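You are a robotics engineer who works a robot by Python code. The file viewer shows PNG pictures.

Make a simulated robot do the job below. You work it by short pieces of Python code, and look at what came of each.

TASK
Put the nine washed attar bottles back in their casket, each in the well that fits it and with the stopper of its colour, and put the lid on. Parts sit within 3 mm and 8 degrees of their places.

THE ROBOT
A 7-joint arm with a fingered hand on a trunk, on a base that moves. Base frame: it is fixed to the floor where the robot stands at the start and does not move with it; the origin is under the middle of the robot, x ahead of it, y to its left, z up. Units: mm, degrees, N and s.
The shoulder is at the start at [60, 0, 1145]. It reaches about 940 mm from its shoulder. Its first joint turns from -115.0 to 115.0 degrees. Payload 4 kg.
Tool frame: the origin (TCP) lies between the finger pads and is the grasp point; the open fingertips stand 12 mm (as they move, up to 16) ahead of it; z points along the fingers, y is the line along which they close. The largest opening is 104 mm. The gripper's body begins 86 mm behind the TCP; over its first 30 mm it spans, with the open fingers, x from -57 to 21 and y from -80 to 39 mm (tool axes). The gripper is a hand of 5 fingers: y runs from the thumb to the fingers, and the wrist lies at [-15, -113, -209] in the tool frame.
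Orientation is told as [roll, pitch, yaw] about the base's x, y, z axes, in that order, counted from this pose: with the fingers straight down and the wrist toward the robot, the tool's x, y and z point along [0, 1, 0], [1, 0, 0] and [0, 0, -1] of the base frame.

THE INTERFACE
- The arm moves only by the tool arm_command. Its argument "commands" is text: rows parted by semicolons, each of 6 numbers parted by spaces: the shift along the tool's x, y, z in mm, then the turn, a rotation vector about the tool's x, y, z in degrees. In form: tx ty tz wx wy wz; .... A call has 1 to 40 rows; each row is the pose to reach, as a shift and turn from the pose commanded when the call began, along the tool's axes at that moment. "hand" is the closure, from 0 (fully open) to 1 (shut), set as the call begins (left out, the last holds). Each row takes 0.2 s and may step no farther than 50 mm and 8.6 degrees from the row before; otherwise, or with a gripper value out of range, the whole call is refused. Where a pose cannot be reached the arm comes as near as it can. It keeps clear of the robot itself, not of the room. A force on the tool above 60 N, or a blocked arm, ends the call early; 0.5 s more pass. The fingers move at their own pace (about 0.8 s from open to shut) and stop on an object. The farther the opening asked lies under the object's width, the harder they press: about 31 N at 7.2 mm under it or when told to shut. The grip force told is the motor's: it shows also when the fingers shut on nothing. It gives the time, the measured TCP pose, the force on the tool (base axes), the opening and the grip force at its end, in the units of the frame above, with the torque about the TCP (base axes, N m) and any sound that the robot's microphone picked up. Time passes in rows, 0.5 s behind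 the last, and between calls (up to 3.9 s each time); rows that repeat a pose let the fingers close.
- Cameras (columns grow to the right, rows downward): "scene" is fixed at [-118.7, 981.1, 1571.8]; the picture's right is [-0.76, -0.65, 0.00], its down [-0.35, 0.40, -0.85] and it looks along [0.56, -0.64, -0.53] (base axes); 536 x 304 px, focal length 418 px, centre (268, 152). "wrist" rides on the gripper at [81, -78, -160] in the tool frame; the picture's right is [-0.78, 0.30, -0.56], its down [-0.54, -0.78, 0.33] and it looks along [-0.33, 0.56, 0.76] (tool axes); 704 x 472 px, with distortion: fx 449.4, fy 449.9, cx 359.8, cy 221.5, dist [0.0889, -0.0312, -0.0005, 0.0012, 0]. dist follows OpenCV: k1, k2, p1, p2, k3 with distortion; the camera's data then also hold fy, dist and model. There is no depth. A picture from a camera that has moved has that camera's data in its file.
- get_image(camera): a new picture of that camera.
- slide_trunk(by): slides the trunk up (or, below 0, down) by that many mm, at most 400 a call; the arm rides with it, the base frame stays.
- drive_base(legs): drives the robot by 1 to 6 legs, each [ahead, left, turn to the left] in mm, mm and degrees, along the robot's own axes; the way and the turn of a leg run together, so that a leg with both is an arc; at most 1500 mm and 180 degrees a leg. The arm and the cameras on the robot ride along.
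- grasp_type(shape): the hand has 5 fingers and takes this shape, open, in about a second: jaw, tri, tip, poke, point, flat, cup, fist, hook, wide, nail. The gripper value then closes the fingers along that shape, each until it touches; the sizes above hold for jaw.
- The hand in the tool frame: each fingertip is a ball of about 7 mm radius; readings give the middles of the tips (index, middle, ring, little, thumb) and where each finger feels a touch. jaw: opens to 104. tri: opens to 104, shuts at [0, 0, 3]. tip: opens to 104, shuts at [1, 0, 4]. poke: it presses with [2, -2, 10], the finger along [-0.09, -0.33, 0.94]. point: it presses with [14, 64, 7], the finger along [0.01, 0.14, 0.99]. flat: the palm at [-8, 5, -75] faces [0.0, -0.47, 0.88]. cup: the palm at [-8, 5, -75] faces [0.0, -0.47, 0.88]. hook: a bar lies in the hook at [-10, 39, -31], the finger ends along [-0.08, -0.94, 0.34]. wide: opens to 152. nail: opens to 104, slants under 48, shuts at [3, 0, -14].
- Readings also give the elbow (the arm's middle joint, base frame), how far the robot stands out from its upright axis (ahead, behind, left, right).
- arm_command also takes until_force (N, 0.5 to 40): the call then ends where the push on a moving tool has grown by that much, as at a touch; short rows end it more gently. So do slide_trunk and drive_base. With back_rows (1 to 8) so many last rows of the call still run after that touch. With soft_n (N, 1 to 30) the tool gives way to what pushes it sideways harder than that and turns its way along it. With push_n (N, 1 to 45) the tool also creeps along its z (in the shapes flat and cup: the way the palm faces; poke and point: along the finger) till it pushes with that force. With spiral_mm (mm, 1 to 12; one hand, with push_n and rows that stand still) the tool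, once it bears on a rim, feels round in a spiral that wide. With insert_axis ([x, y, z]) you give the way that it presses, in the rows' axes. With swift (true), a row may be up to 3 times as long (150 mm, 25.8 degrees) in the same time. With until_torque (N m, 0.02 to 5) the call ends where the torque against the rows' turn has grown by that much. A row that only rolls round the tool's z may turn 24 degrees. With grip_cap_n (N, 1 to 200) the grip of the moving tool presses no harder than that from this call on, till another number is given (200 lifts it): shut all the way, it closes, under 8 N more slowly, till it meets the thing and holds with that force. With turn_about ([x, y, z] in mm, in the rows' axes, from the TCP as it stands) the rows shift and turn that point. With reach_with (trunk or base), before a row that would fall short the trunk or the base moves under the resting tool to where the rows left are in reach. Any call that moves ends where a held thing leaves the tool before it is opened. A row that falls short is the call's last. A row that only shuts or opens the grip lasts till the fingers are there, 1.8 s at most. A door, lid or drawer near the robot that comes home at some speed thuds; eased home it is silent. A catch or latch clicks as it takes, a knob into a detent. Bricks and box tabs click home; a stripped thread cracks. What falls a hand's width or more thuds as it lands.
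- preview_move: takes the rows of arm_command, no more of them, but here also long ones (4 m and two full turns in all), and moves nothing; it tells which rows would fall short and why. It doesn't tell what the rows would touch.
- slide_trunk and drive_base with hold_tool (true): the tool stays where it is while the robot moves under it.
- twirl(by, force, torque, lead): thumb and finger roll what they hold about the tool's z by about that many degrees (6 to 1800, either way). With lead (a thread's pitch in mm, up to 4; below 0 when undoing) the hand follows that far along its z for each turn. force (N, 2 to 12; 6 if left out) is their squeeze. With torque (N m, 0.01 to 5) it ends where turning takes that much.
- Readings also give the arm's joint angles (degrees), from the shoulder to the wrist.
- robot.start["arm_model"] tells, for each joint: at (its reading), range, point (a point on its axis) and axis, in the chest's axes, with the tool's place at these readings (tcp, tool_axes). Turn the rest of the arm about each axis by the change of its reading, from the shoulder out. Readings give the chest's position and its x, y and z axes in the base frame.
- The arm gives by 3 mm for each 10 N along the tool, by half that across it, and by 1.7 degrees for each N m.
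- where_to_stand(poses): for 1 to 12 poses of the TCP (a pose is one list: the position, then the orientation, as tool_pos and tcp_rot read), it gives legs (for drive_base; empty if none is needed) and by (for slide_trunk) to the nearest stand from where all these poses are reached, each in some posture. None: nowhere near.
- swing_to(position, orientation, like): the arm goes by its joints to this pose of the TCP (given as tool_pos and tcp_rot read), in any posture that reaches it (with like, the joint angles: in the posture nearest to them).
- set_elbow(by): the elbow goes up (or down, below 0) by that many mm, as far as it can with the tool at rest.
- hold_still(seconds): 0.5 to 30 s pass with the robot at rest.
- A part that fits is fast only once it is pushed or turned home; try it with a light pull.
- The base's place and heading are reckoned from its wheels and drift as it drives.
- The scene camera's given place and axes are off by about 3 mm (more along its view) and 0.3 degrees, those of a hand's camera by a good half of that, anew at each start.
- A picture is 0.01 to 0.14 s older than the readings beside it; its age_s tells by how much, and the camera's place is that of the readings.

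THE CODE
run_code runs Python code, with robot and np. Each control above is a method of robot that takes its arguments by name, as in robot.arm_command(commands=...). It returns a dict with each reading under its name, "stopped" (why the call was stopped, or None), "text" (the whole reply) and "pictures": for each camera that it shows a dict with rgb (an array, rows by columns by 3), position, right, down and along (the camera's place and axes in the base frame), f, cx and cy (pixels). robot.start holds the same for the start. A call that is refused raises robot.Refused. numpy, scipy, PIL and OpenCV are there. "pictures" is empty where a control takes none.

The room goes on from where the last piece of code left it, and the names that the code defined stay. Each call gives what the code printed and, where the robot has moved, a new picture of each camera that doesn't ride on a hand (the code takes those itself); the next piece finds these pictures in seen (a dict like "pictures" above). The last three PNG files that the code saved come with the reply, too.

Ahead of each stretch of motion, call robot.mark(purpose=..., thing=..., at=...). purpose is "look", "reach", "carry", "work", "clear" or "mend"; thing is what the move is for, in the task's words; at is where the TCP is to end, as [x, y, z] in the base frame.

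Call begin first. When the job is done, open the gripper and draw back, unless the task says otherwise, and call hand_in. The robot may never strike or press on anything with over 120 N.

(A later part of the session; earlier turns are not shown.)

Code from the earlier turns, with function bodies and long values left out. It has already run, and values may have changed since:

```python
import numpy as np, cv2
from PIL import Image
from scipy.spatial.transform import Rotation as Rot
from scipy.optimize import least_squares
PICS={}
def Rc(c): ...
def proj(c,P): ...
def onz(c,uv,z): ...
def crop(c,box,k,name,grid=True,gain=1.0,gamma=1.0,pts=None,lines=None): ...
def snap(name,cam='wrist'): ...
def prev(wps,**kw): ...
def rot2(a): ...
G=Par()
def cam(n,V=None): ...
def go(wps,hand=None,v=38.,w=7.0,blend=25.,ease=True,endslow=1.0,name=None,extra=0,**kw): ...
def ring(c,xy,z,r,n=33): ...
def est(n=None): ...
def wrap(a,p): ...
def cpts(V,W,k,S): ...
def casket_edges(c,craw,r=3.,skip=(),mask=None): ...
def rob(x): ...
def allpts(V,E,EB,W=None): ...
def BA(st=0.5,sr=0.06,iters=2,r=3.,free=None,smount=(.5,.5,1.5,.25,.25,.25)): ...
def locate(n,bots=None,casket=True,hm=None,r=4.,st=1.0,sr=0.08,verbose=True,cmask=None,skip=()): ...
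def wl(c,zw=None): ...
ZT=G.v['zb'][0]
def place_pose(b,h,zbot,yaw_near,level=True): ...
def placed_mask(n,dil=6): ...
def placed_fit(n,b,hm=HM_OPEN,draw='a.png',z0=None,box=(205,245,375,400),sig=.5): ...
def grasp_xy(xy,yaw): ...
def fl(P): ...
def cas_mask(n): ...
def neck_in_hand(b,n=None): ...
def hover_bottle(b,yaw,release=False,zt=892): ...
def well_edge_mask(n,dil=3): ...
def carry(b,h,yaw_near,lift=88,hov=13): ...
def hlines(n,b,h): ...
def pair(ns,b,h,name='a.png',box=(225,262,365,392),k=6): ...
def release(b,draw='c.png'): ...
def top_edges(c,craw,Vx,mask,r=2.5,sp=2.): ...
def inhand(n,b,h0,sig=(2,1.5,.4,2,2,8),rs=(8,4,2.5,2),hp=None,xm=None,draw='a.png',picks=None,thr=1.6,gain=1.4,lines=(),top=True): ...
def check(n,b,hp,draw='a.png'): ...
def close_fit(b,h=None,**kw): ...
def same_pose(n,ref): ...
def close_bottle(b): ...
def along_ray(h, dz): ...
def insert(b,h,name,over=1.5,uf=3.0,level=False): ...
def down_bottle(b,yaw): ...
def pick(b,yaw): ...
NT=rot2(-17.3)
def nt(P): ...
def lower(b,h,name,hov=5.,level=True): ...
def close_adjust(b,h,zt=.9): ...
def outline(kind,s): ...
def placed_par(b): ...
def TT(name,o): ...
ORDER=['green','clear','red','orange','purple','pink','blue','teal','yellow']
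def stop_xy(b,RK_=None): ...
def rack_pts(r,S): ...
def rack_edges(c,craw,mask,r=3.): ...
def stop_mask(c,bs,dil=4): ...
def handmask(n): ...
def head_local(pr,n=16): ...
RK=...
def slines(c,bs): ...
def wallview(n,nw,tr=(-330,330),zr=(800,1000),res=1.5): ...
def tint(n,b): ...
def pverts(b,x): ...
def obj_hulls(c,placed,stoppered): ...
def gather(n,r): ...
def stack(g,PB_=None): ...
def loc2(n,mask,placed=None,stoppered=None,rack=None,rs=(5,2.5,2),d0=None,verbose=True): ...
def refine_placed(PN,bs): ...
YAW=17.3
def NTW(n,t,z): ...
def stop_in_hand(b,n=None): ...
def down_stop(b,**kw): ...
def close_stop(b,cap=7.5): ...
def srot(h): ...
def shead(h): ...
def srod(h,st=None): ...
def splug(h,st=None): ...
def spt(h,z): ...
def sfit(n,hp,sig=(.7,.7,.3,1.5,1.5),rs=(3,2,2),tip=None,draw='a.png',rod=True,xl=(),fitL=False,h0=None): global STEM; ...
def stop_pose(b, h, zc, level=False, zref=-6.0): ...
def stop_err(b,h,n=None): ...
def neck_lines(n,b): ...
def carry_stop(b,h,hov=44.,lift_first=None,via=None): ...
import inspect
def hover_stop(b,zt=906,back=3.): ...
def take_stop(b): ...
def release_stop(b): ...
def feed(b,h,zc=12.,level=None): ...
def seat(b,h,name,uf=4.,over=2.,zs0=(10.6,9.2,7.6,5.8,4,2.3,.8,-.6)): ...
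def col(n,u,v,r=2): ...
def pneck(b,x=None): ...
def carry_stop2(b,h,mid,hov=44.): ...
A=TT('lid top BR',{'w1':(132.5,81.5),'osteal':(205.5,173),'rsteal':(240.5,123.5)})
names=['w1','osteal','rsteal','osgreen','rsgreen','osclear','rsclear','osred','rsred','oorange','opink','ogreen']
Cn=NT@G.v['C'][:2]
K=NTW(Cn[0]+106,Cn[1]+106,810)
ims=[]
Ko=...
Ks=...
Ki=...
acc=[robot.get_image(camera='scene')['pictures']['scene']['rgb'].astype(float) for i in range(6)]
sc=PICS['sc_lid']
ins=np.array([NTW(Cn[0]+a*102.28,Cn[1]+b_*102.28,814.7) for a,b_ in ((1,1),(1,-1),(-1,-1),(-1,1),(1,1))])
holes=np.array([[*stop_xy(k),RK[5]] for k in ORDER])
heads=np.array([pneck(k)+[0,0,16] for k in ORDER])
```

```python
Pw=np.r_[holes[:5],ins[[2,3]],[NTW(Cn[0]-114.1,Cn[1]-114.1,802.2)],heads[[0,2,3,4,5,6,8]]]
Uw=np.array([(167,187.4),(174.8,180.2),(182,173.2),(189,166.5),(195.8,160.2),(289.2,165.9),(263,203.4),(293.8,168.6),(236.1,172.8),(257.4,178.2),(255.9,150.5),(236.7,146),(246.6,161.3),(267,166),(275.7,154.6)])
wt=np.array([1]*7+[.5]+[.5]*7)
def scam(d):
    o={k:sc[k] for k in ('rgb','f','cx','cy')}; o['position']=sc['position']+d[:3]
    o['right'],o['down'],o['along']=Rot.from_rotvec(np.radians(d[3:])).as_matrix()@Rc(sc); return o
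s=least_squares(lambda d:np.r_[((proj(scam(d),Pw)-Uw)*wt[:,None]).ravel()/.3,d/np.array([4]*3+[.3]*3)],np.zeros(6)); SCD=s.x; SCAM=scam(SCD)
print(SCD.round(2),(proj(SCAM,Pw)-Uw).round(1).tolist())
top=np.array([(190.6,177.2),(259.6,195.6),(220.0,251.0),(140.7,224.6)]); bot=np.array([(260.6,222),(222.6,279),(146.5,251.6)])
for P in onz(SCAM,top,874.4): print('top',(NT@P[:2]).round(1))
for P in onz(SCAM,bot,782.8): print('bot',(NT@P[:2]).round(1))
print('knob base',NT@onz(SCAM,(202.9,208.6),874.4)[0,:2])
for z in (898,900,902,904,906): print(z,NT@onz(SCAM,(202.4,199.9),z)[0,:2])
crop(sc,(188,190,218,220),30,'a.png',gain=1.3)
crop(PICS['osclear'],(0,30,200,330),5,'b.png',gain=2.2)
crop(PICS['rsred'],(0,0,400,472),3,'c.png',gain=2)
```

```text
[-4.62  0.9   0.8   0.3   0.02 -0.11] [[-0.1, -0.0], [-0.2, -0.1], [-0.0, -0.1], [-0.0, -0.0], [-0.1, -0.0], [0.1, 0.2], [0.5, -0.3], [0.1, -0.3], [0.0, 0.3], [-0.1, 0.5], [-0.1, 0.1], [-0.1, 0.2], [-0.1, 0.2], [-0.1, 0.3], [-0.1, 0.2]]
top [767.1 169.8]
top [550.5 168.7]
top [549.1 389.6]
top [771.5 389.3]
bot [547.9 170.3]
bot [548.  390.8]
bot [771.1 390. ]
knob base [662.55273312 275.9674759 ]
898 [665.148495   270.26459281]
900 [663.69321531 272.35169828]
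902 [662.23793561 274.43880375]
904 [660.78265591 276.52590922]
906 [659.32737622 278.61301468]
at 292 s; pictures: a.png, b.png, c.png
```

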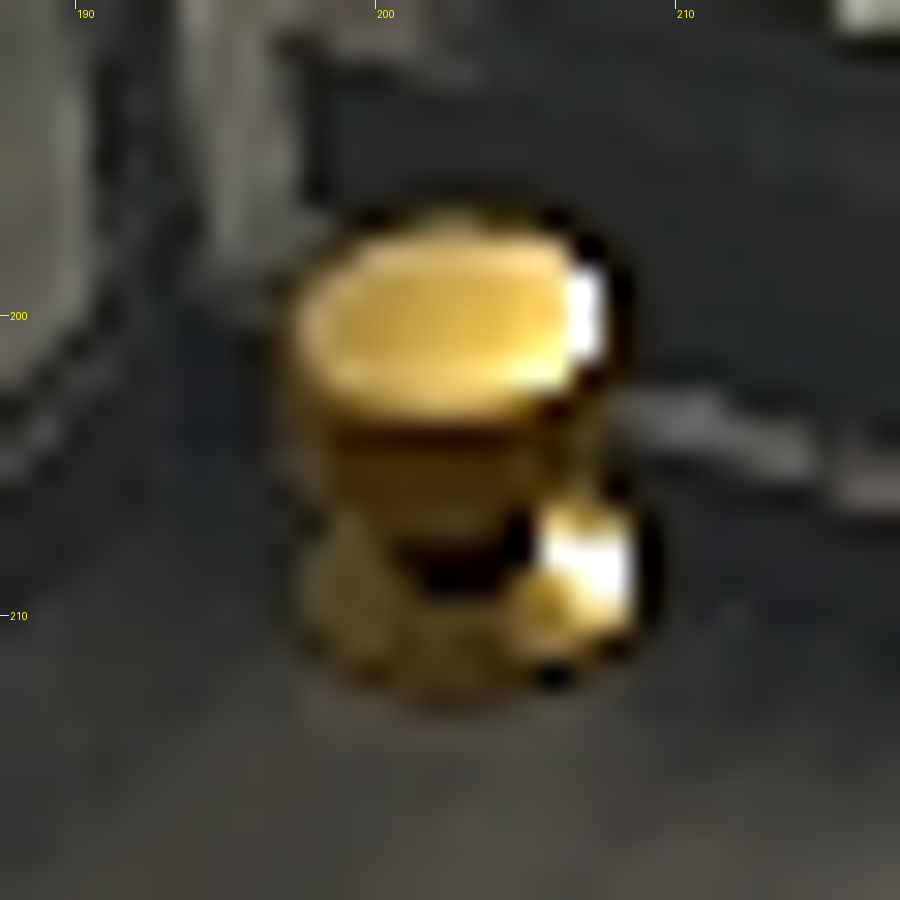

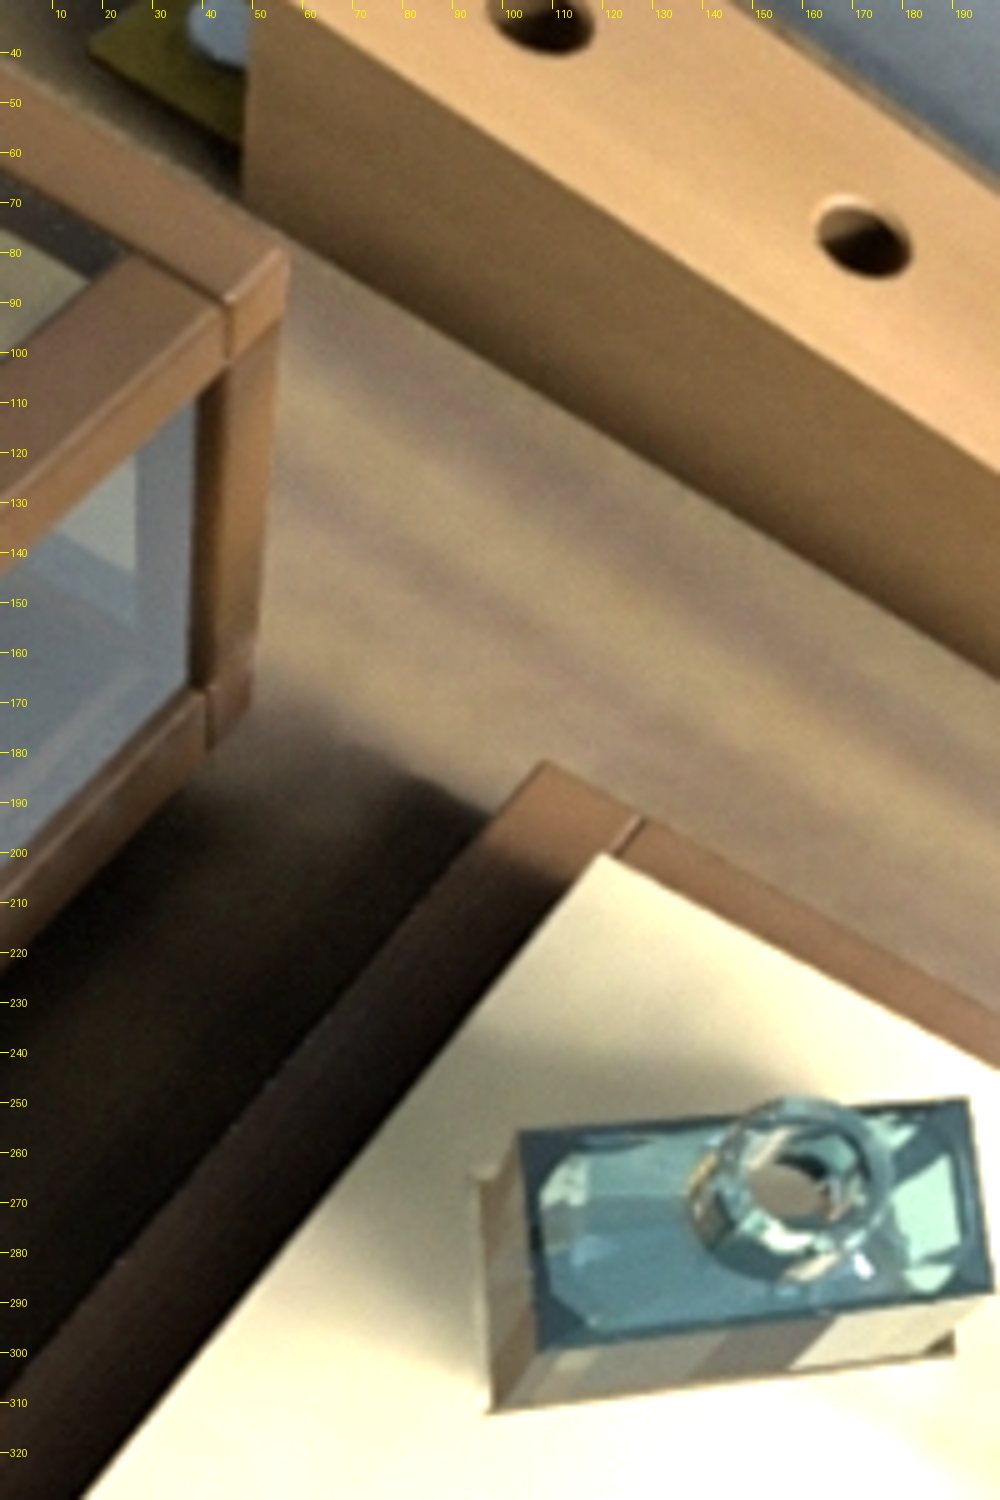

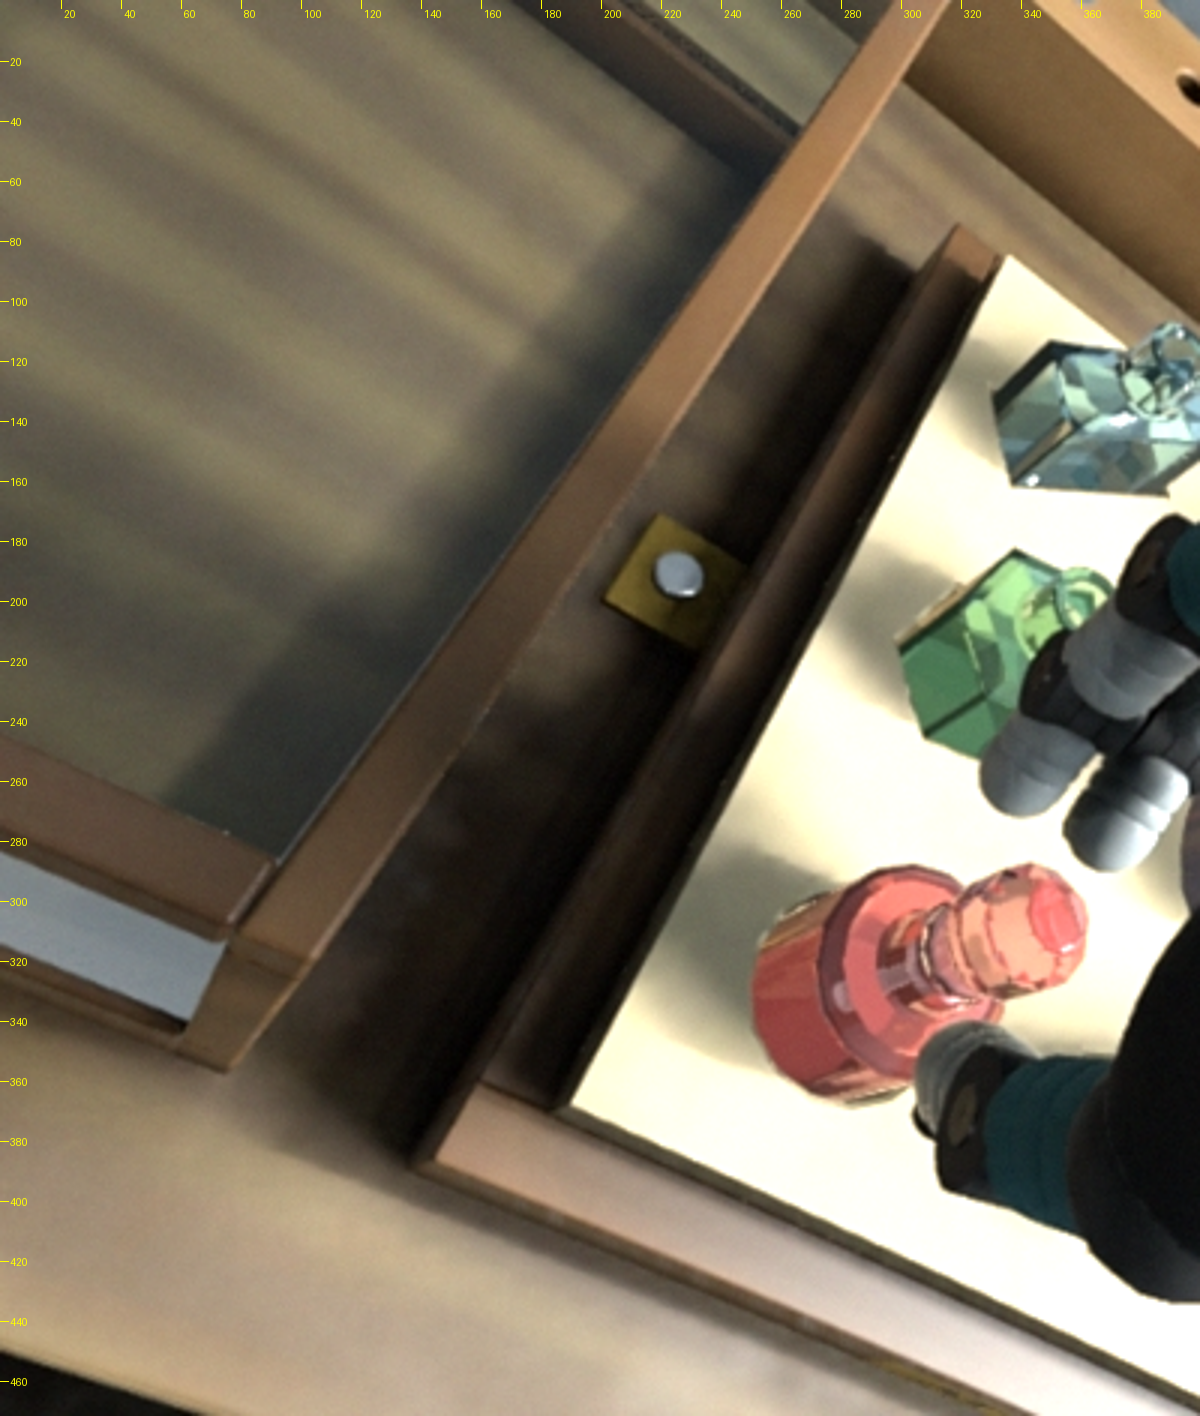

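```python
def lidloc(x):
    return x
# params: n,t,yaw,H,W,Ht,hb,hb2
def LP(p,q):
    q=np.atleast_2d(np.array(q,float)); xy=q[:,:2]@rot2(p[2]).T+p[:2]
    return np.array([NTW(a,b_,ZT+z) for (a,b_),z in zip(xy,q[:,2])])
def obs(p):
    H,W,Ht,hb,hb2=p[3:8]
    return [('osclear',(57.3,80),(H,-H,Ht)),('osclear',(45.7,89.7),(H-W,-H,Ht)),('osclear',(26.5,80.5),(H-W,-H+W,Ht)),('osclear',(45.5,102),(H-W,-H,Ht-hb)),
     ('osclear',(49.7,171),(H,-H,0)),('osclear',(41.5,179.5),(H-W,-H,0)),('osclear',(41.5,167),(H-W,-H,hb2)),
     ('rsred',(102,320.5),(-H,-H,Ht)),('rsred',(75,308),(-H,-H+W,Ht)),('rsred',(91,286),(-H+W,-H+W,Ht)),('rsred',(75.5,356.5),(-H,-H,0)),('rsred',(58,349),(-H,-H+W,0)),
     ('w1',(132.5,81.5),(H,-H,Ht)),('osteal',(205.5,173),(H,-H,Ht)),('rsteal',(240.5,123.5),(H,-H,Ht)),('rsteal',(217.5,124.3),(H-W,-H+W,Ht)),('rsteal',(233.3,134.2),(H-W,-H,Ht)),
     ('osteal',(183,176.5),(H-W,-H+W,Ht)),('osgreen',(243.5,83.7),(H-W,-H+W,Ht)),('rsgreen',(273.3,32),(H-W,-H+W,Ht))]
def f(p):
    r=[proj(cam(n),LP(p,q))[0]-u for n,u,q in obs(p)]; H,Ht=p[3],p[5]
    r2=np.r_[proj(SCAM,LP(p,[(-H,-H,Ht),(-H,H,Ht),(H,H,Ht)]))-top[1:],proj(SCAM,LP(p,[(-H,-H,0),(-H,H,0),(H,H,0)]))-bot]
    return np.r_[np.ravel(r),r2.ravel()*.7]
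s=least_squares(f,[660.4,279.2,0,111.5,8,91.6,8,8]); LID=s.x; print(LID.round(2)); print(f(LID).reshape(-1,2).round(1).tolist())
def lid_wire(p):
    H,W,Ht,hb,hb2=p[3:8]; sq=lambda h,z:np.array([(h,h,z),(h,-h,z),(-h,-h,z),(-h,h,z),(h,h,z)],float)
    return [sq(H,Ht),sq(H-W,Ht),sq(H-W,Ht-hb),sq(H-W,hb2),sq(H-W,0),sq(H,0)]
def dens3(L,k=30): return np.concatenate([np.linspace(a,b_,k) for a,b_ in zip(L[:-1],L[1:])])
def safe_lines(c,Ls):
    out=[]
    for L in Ls:
        Q=(L-c['position'])@Rc(c).T; ok=(Q[:,2]>10)&(np.hypot(Q[:,0],Q[:,1])/np.maximum(Q[:,2],1e-3)<1.1); U=proj(c,L)
        for seg in np.split(np.arange(len(L)),np.where(np.diff(ok))[0]+1):
            if ok[seg[0]] and len(seg)>1: out.append(U[seg])
    return out
for n,fn in (('osteal','a.png'),('osred','b.png')):
    c=cam(n); crop(PICS[n],(0,0,360,472),3,fn,gain=2.2,lines=safe_lines(c,[LP(LID,dens3(L)) for L in lid_wire(LID)]))
```

```text
[660.78 278.96  -0.16 111.05   7.43  92.08   8.63  16.76]
[[0.2, 0.2], [-0.2, 1.3], [-0.2, -1.2], [-0.4, -0.0], [0.4, -1.0], [-0.4, -0.1], [0.3, 0.0], [-0.6, -0.9], [0.9, 0.3], [1.3, 0.2], [-1.2, 0.1], [-0.9, 0.6], [0.2, -0.1], [-0.1, 0.6], [0.2, 0.1], [-0.8, -0.6], [-0.2, 0.9], [0.4, -0.5], [0.6, 0.4], [0.2, -0.2], [0.3, -0.1], [-0.4, -0.0], [-0.2, -0.1], [-0.1, -0.4], [-0.5, -0.3], [-0.2, -0.1]]
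at 292 s; pictures: a.png, b.png
```

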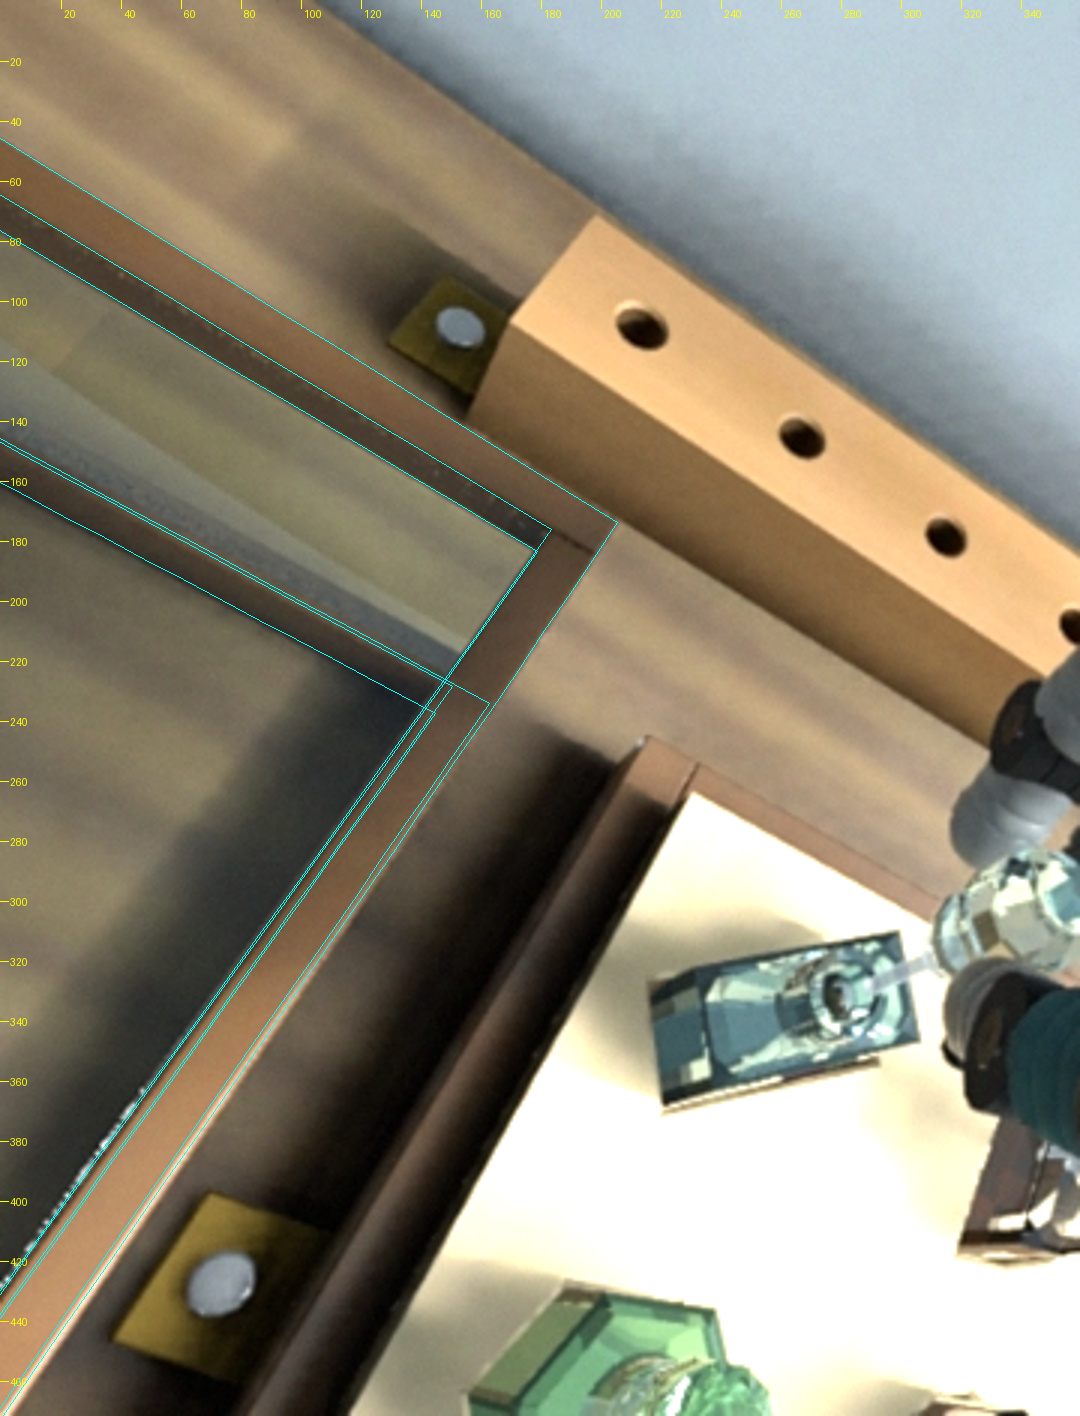

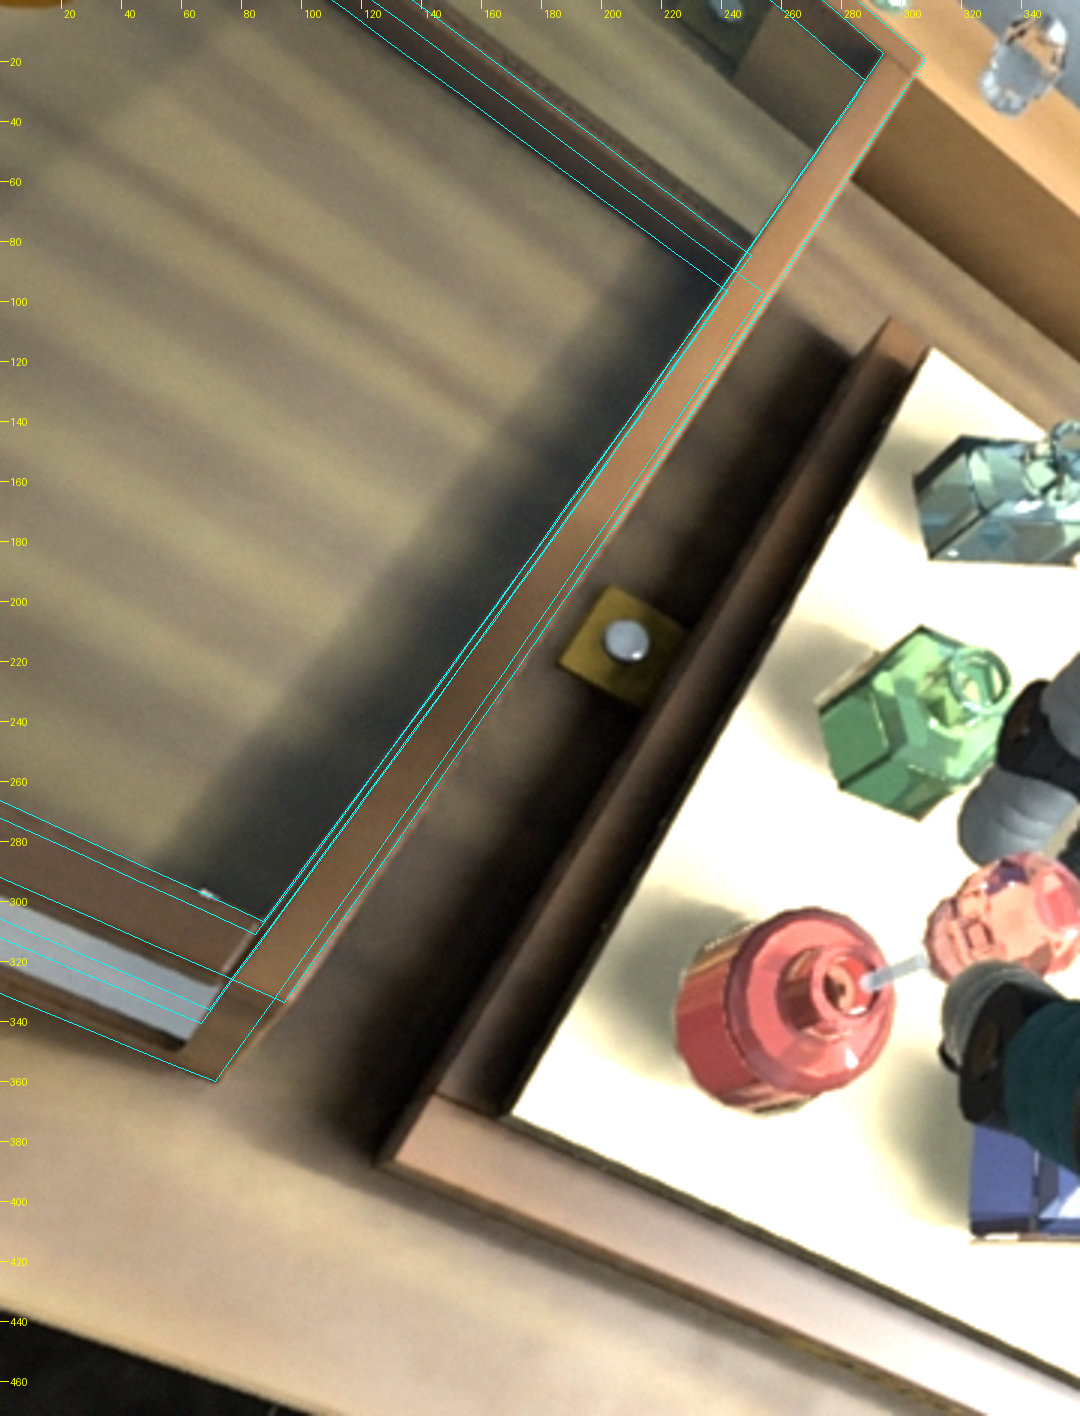

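```python
KN=NTW(660.6,279.0,0)[:2]; xy=grasp_xy(KN,YAW); P,R=est()
wps=[([P[0],P[1],915],R),(NTW(672,240,942),YAW),([*xy,934],YAW)]
print(prev(wps+[([*xy,895],YAW),([*xy,1015],YAW),(NTW(661,24.5,1015),YAW),(NTW(661,24.5,912),YAW)]))
```

```text
every row is in reach
fingertips at the last pose, as now bent (base frame): [[643.0, 234.0, 909.0], [648.0, 218.0, 909.0], [625.0, 194.0, 969.0], [627.0, 182.0, 976.0], [602.0, 213.0, 910.0]]
None
at 292 s; pictures: scene
```

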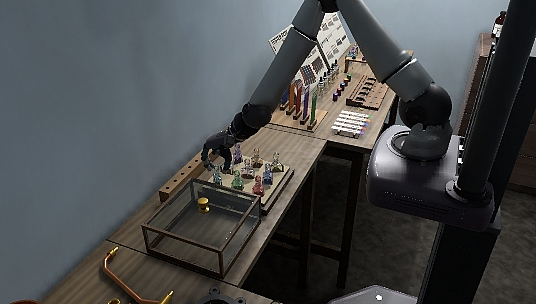

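```python
robot.mark(purpose='reach',thing='lid',at=fl([*xy,897]))
go(wps,hand=0.56,blend=18,name='hlid',endslow=1.6)
c=cam('hlid')
crop(PICS['hlid'],(0,0,704,472),2,'a.png',gain=1.5,lines=safe_lines(c,[LP(LID,dens3(L)) for L in lid_wire(LID)]))
crop(PICS['hlid'],(260,250,400,380),9,'b.png',gain=1.3)
```

```text
hlid rows 10 t 294.6 est [547.1 464.3 935.7] [-0.13 -0.07 17.51] err [-1.7  1.3  1.7] read [548.1, 463.5, 935.4] F [-0.2, 0.0, 0.2] w 45.3 0.1 stop None
at 295 s; pictures: scene, a.png, b.png
```

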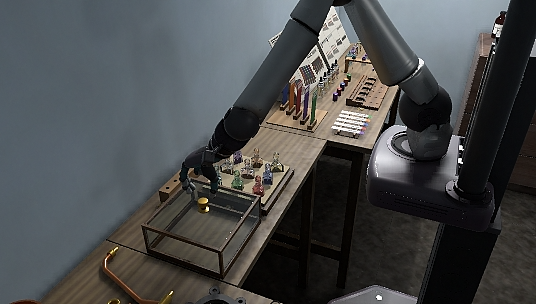

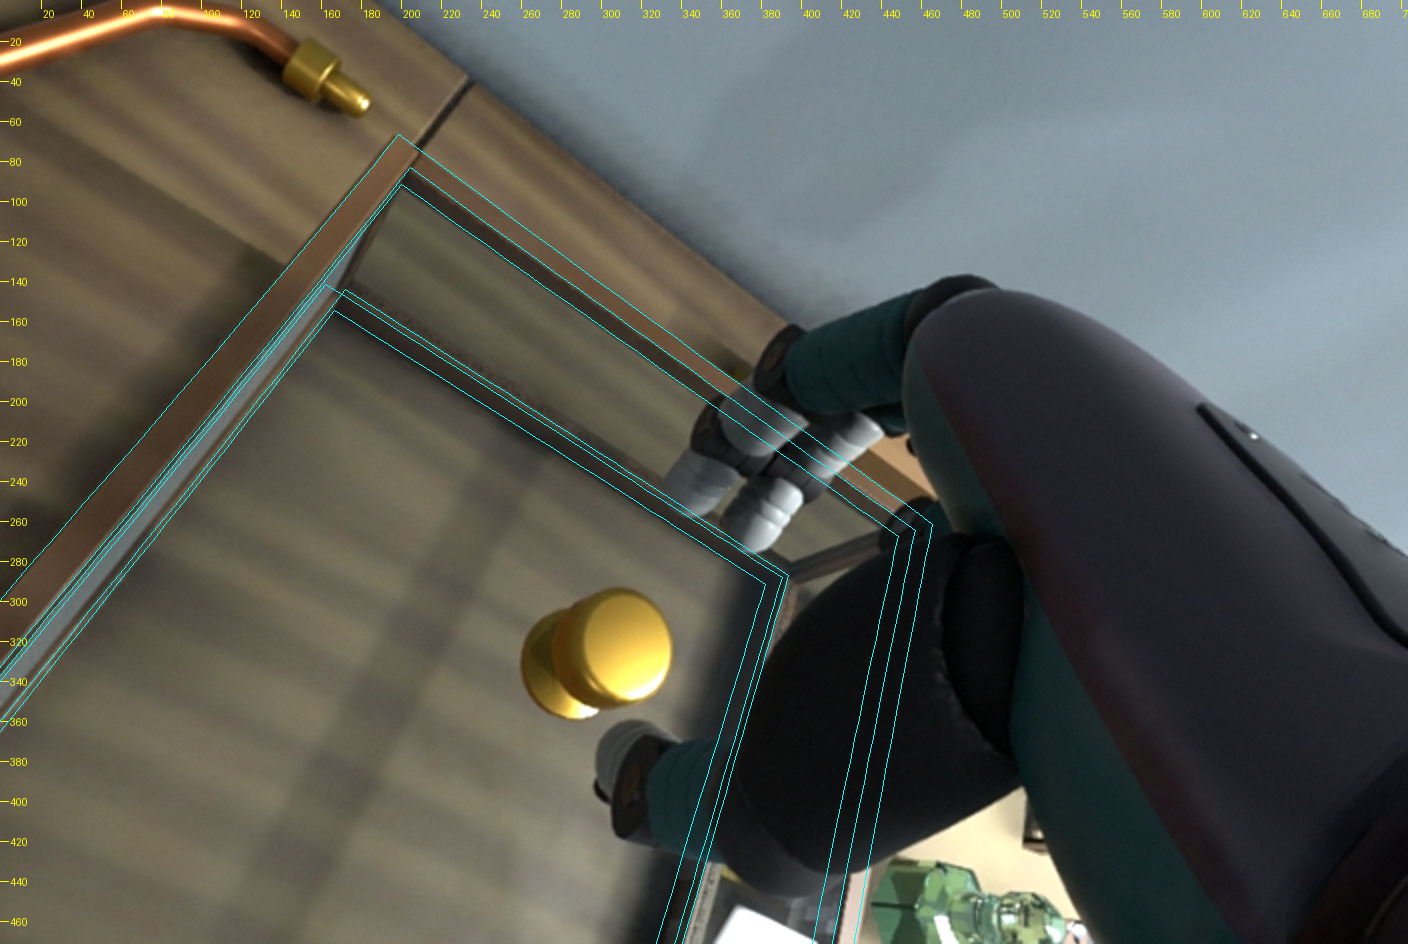

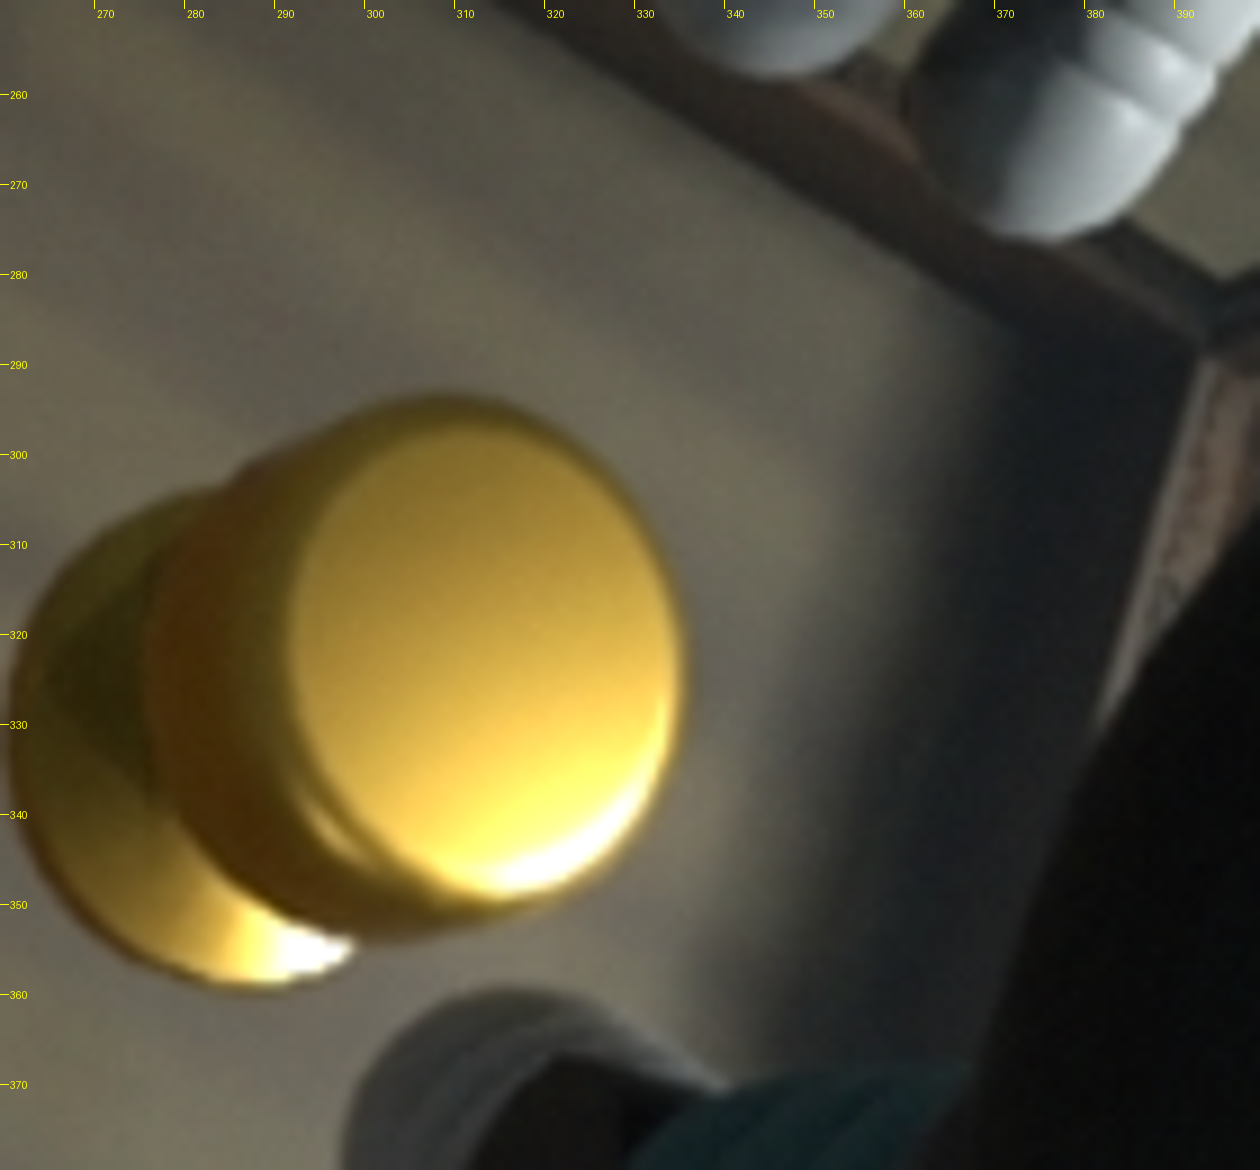

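```python
Ls=safe_lines(c,[LP(LID,dens3(L)) for L in lid_wire(LID)])
ims=[crop(PICS['hlid'],(130,50,250,190),7,None,gain=2.2,lines=L) for L in (None,Ls)]
Image.fromarray(np.hstack([np.array(i) for i in ims])).save('a.png')
ims=[crop(PICS['hlid'],(310,380,450,472),6,None,gain=2.2,lines=L) for L in (None,Ls)]
ims2=[crop(PICS['hlid'],(0,260,140,380),6,None,gain=2.2,lines=L) for L in (None,Ls)]
Image.fromarray(np.vstack([np.hstack([np.array(i) for i in ims]),np.hstack([np.array(i) for i in ims2])])).save('b.png')
# knob rings
pk={'base':[(260.5,330),(263,317),(271,308),(281,303.7),(263,343),(272,355),(288,360),(296,357.5)],
    'hb':[(275.7,324),(277,313),(282,305),(279,338),(288,349.5),(298,354)],
    'ht':[(309,293),(300,295.5),(318,295),(327,302),(333,313)],
    'top':[(291.5,320),(294,308),(300,300),(311,296.7),(294,334),(302,344),(315,349.5),(327,345),(334,333),(335,321)]}
def fk(x):
    r=[]
    for i,k in enumerate(pk):
        Pz=onz(c,np.array(pk[k],float),x[2+2*i]); r.append(np.hypot(*(Pz[:,:2]-x[:2]).T)-x[3+2*i])
    return np.r_[np.concatenate(r)/.15,(x[2]-875.5)/.5,(x[5]-x[7])/.1]
s=least_squares(fk,[*KN,875.5,15,890,14,903,14,906,13]); print(s.x.round(2),NT@s.x[:2],np.abs(s.fun).max())
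KP=s.x
crop(sc,(188,190,218,220),20,'c.png',gain=1.3,lines=[ring(SCAM,KN,KP[2+2*i],KP[3+2*i]) for i in range(4)])
```

```text
[547.3  461.82 875.63  14.53 893.66  14.21 901.98  14.19 905.45  12.17] [659.87689314 278.17292968] 4.659019930916321
at 295 s; pictures: a.png, b.png, c.png
```

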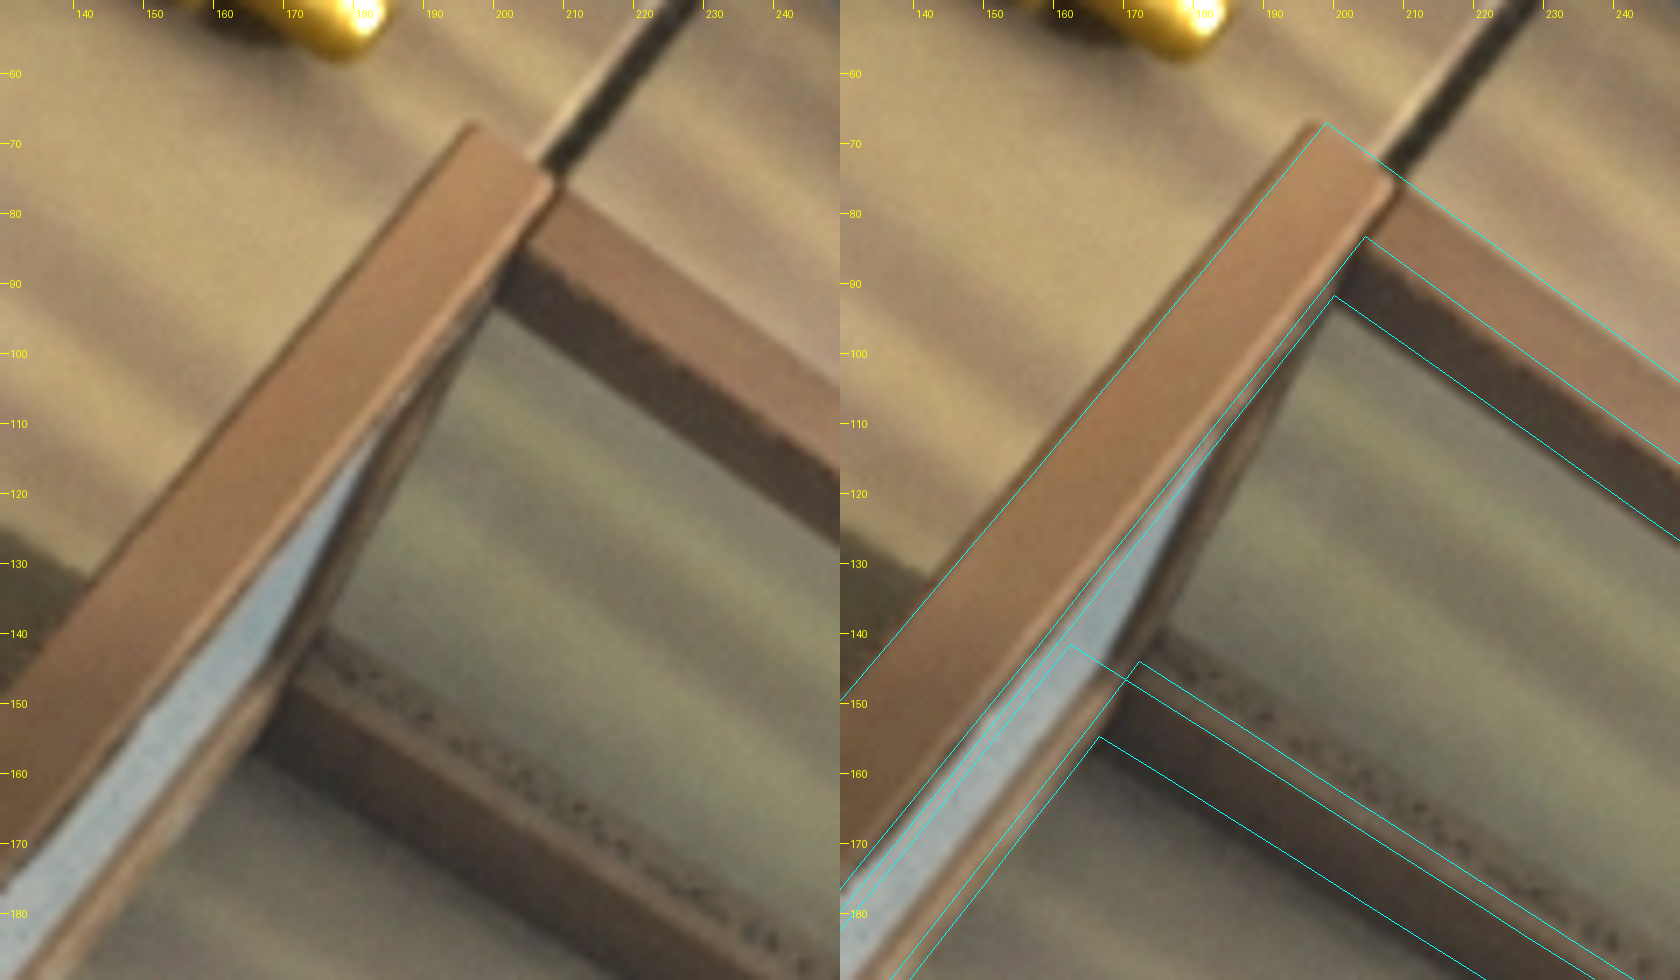

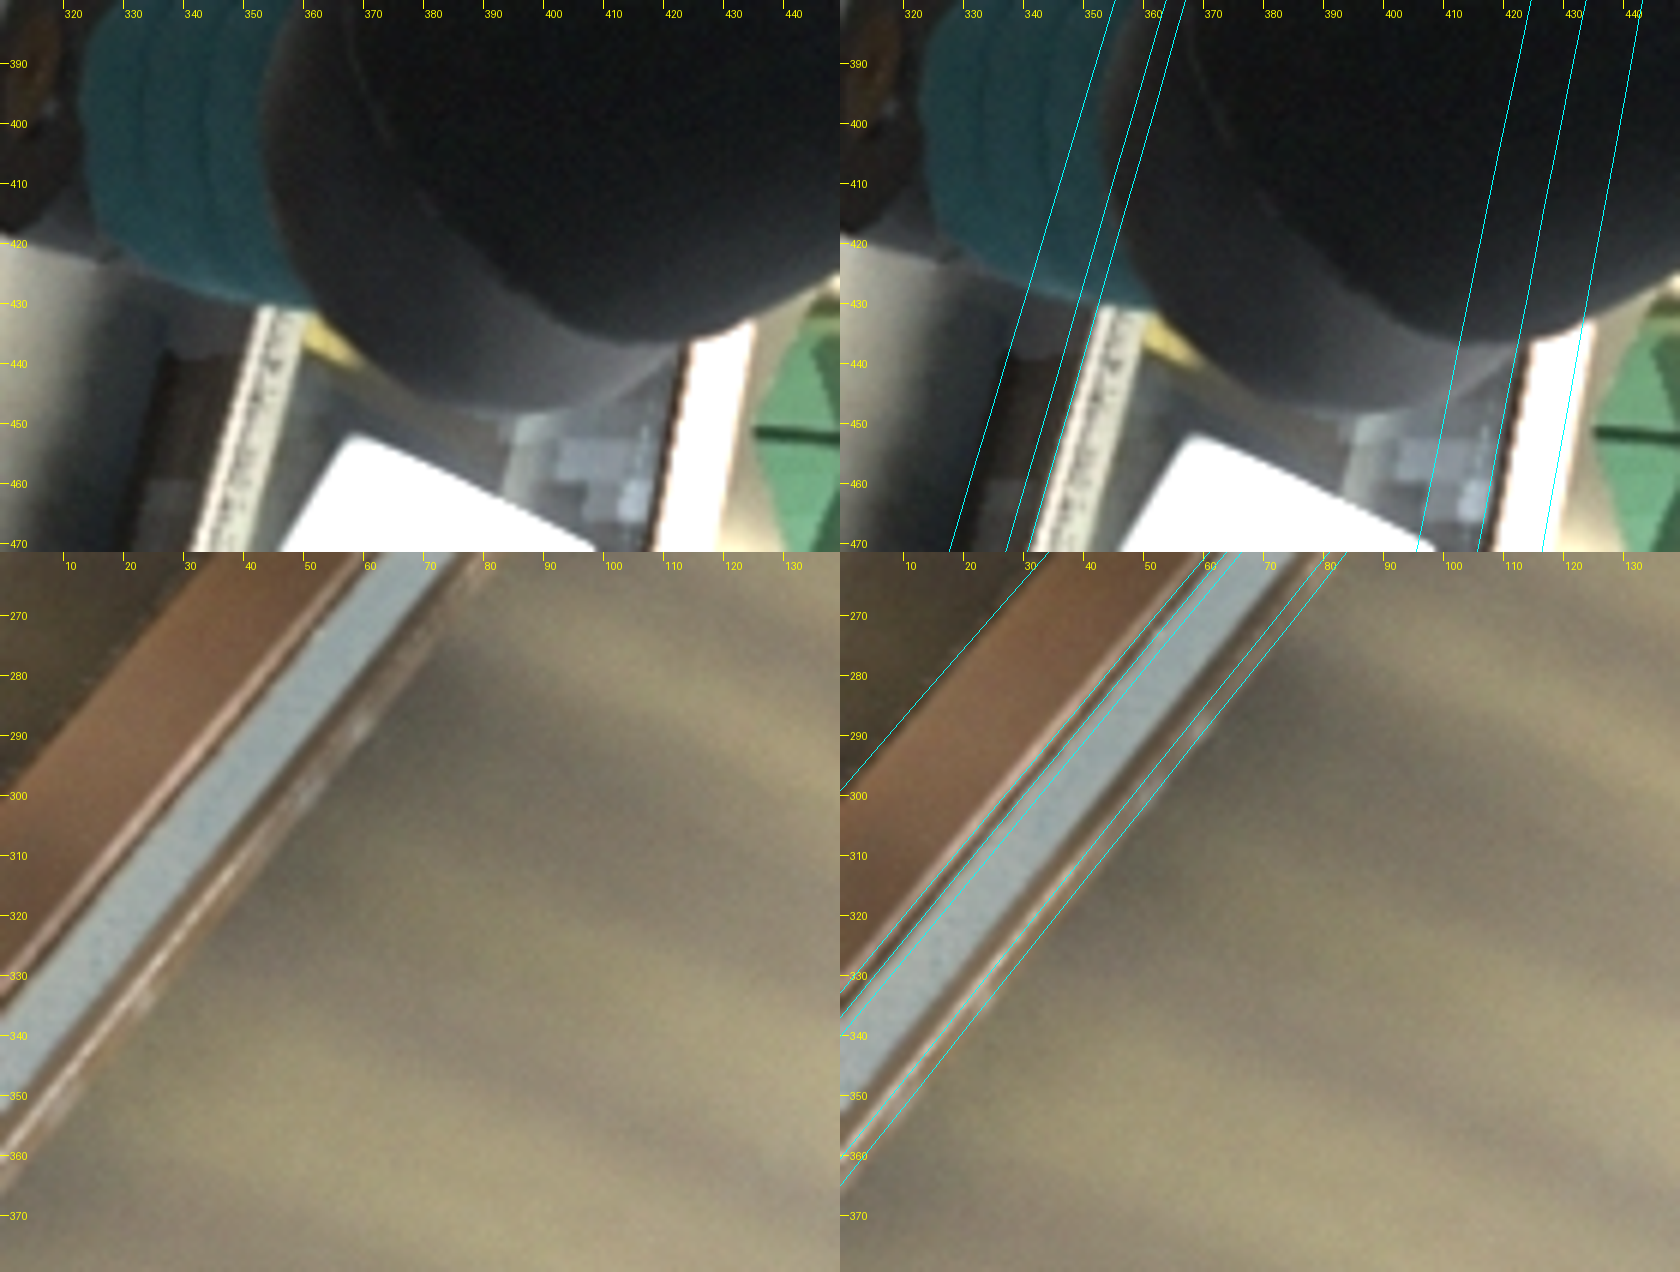

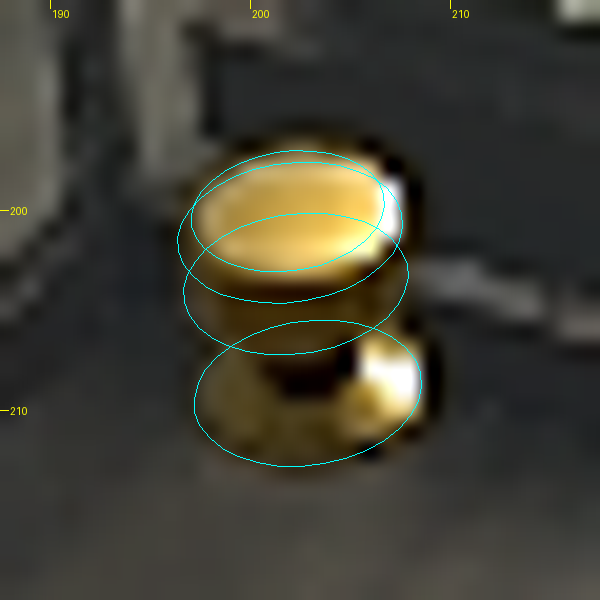

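```python
KN2=np.array([547.5,462.0]); xy=KN2-rot2(YAW)@[-.5,-.3]
go([([*xy,900.5],YAW)],name='glid',v=14)
c=cam('glid')
crop(PICS['glid'],(0,0,704,472),2,'a.png',gain=1.5,lines=safe_lines(c,[LP(LID,dens3(L)) for L in lid_wire(LID)]))
crop(PICS['glid'],(270,240,410,380),8,'b.png',gain=1.3,lines=[ring(c,KP[:2],KP[2+2*i],KP[3+2*i]) for i in range(4)])
```

```text
glid rows 5 t 296.0 est [549.8 461.3 899.2] [ 0.01 -0.02 17.49] err [ 1.9 -1.2 -1.3] read [548.8, 461.0, 899.8] F [0.5, 0.3, -0.2] w 45.3 0.1 stop None
at 296 s; pictures: scene, a.png, b.png
```

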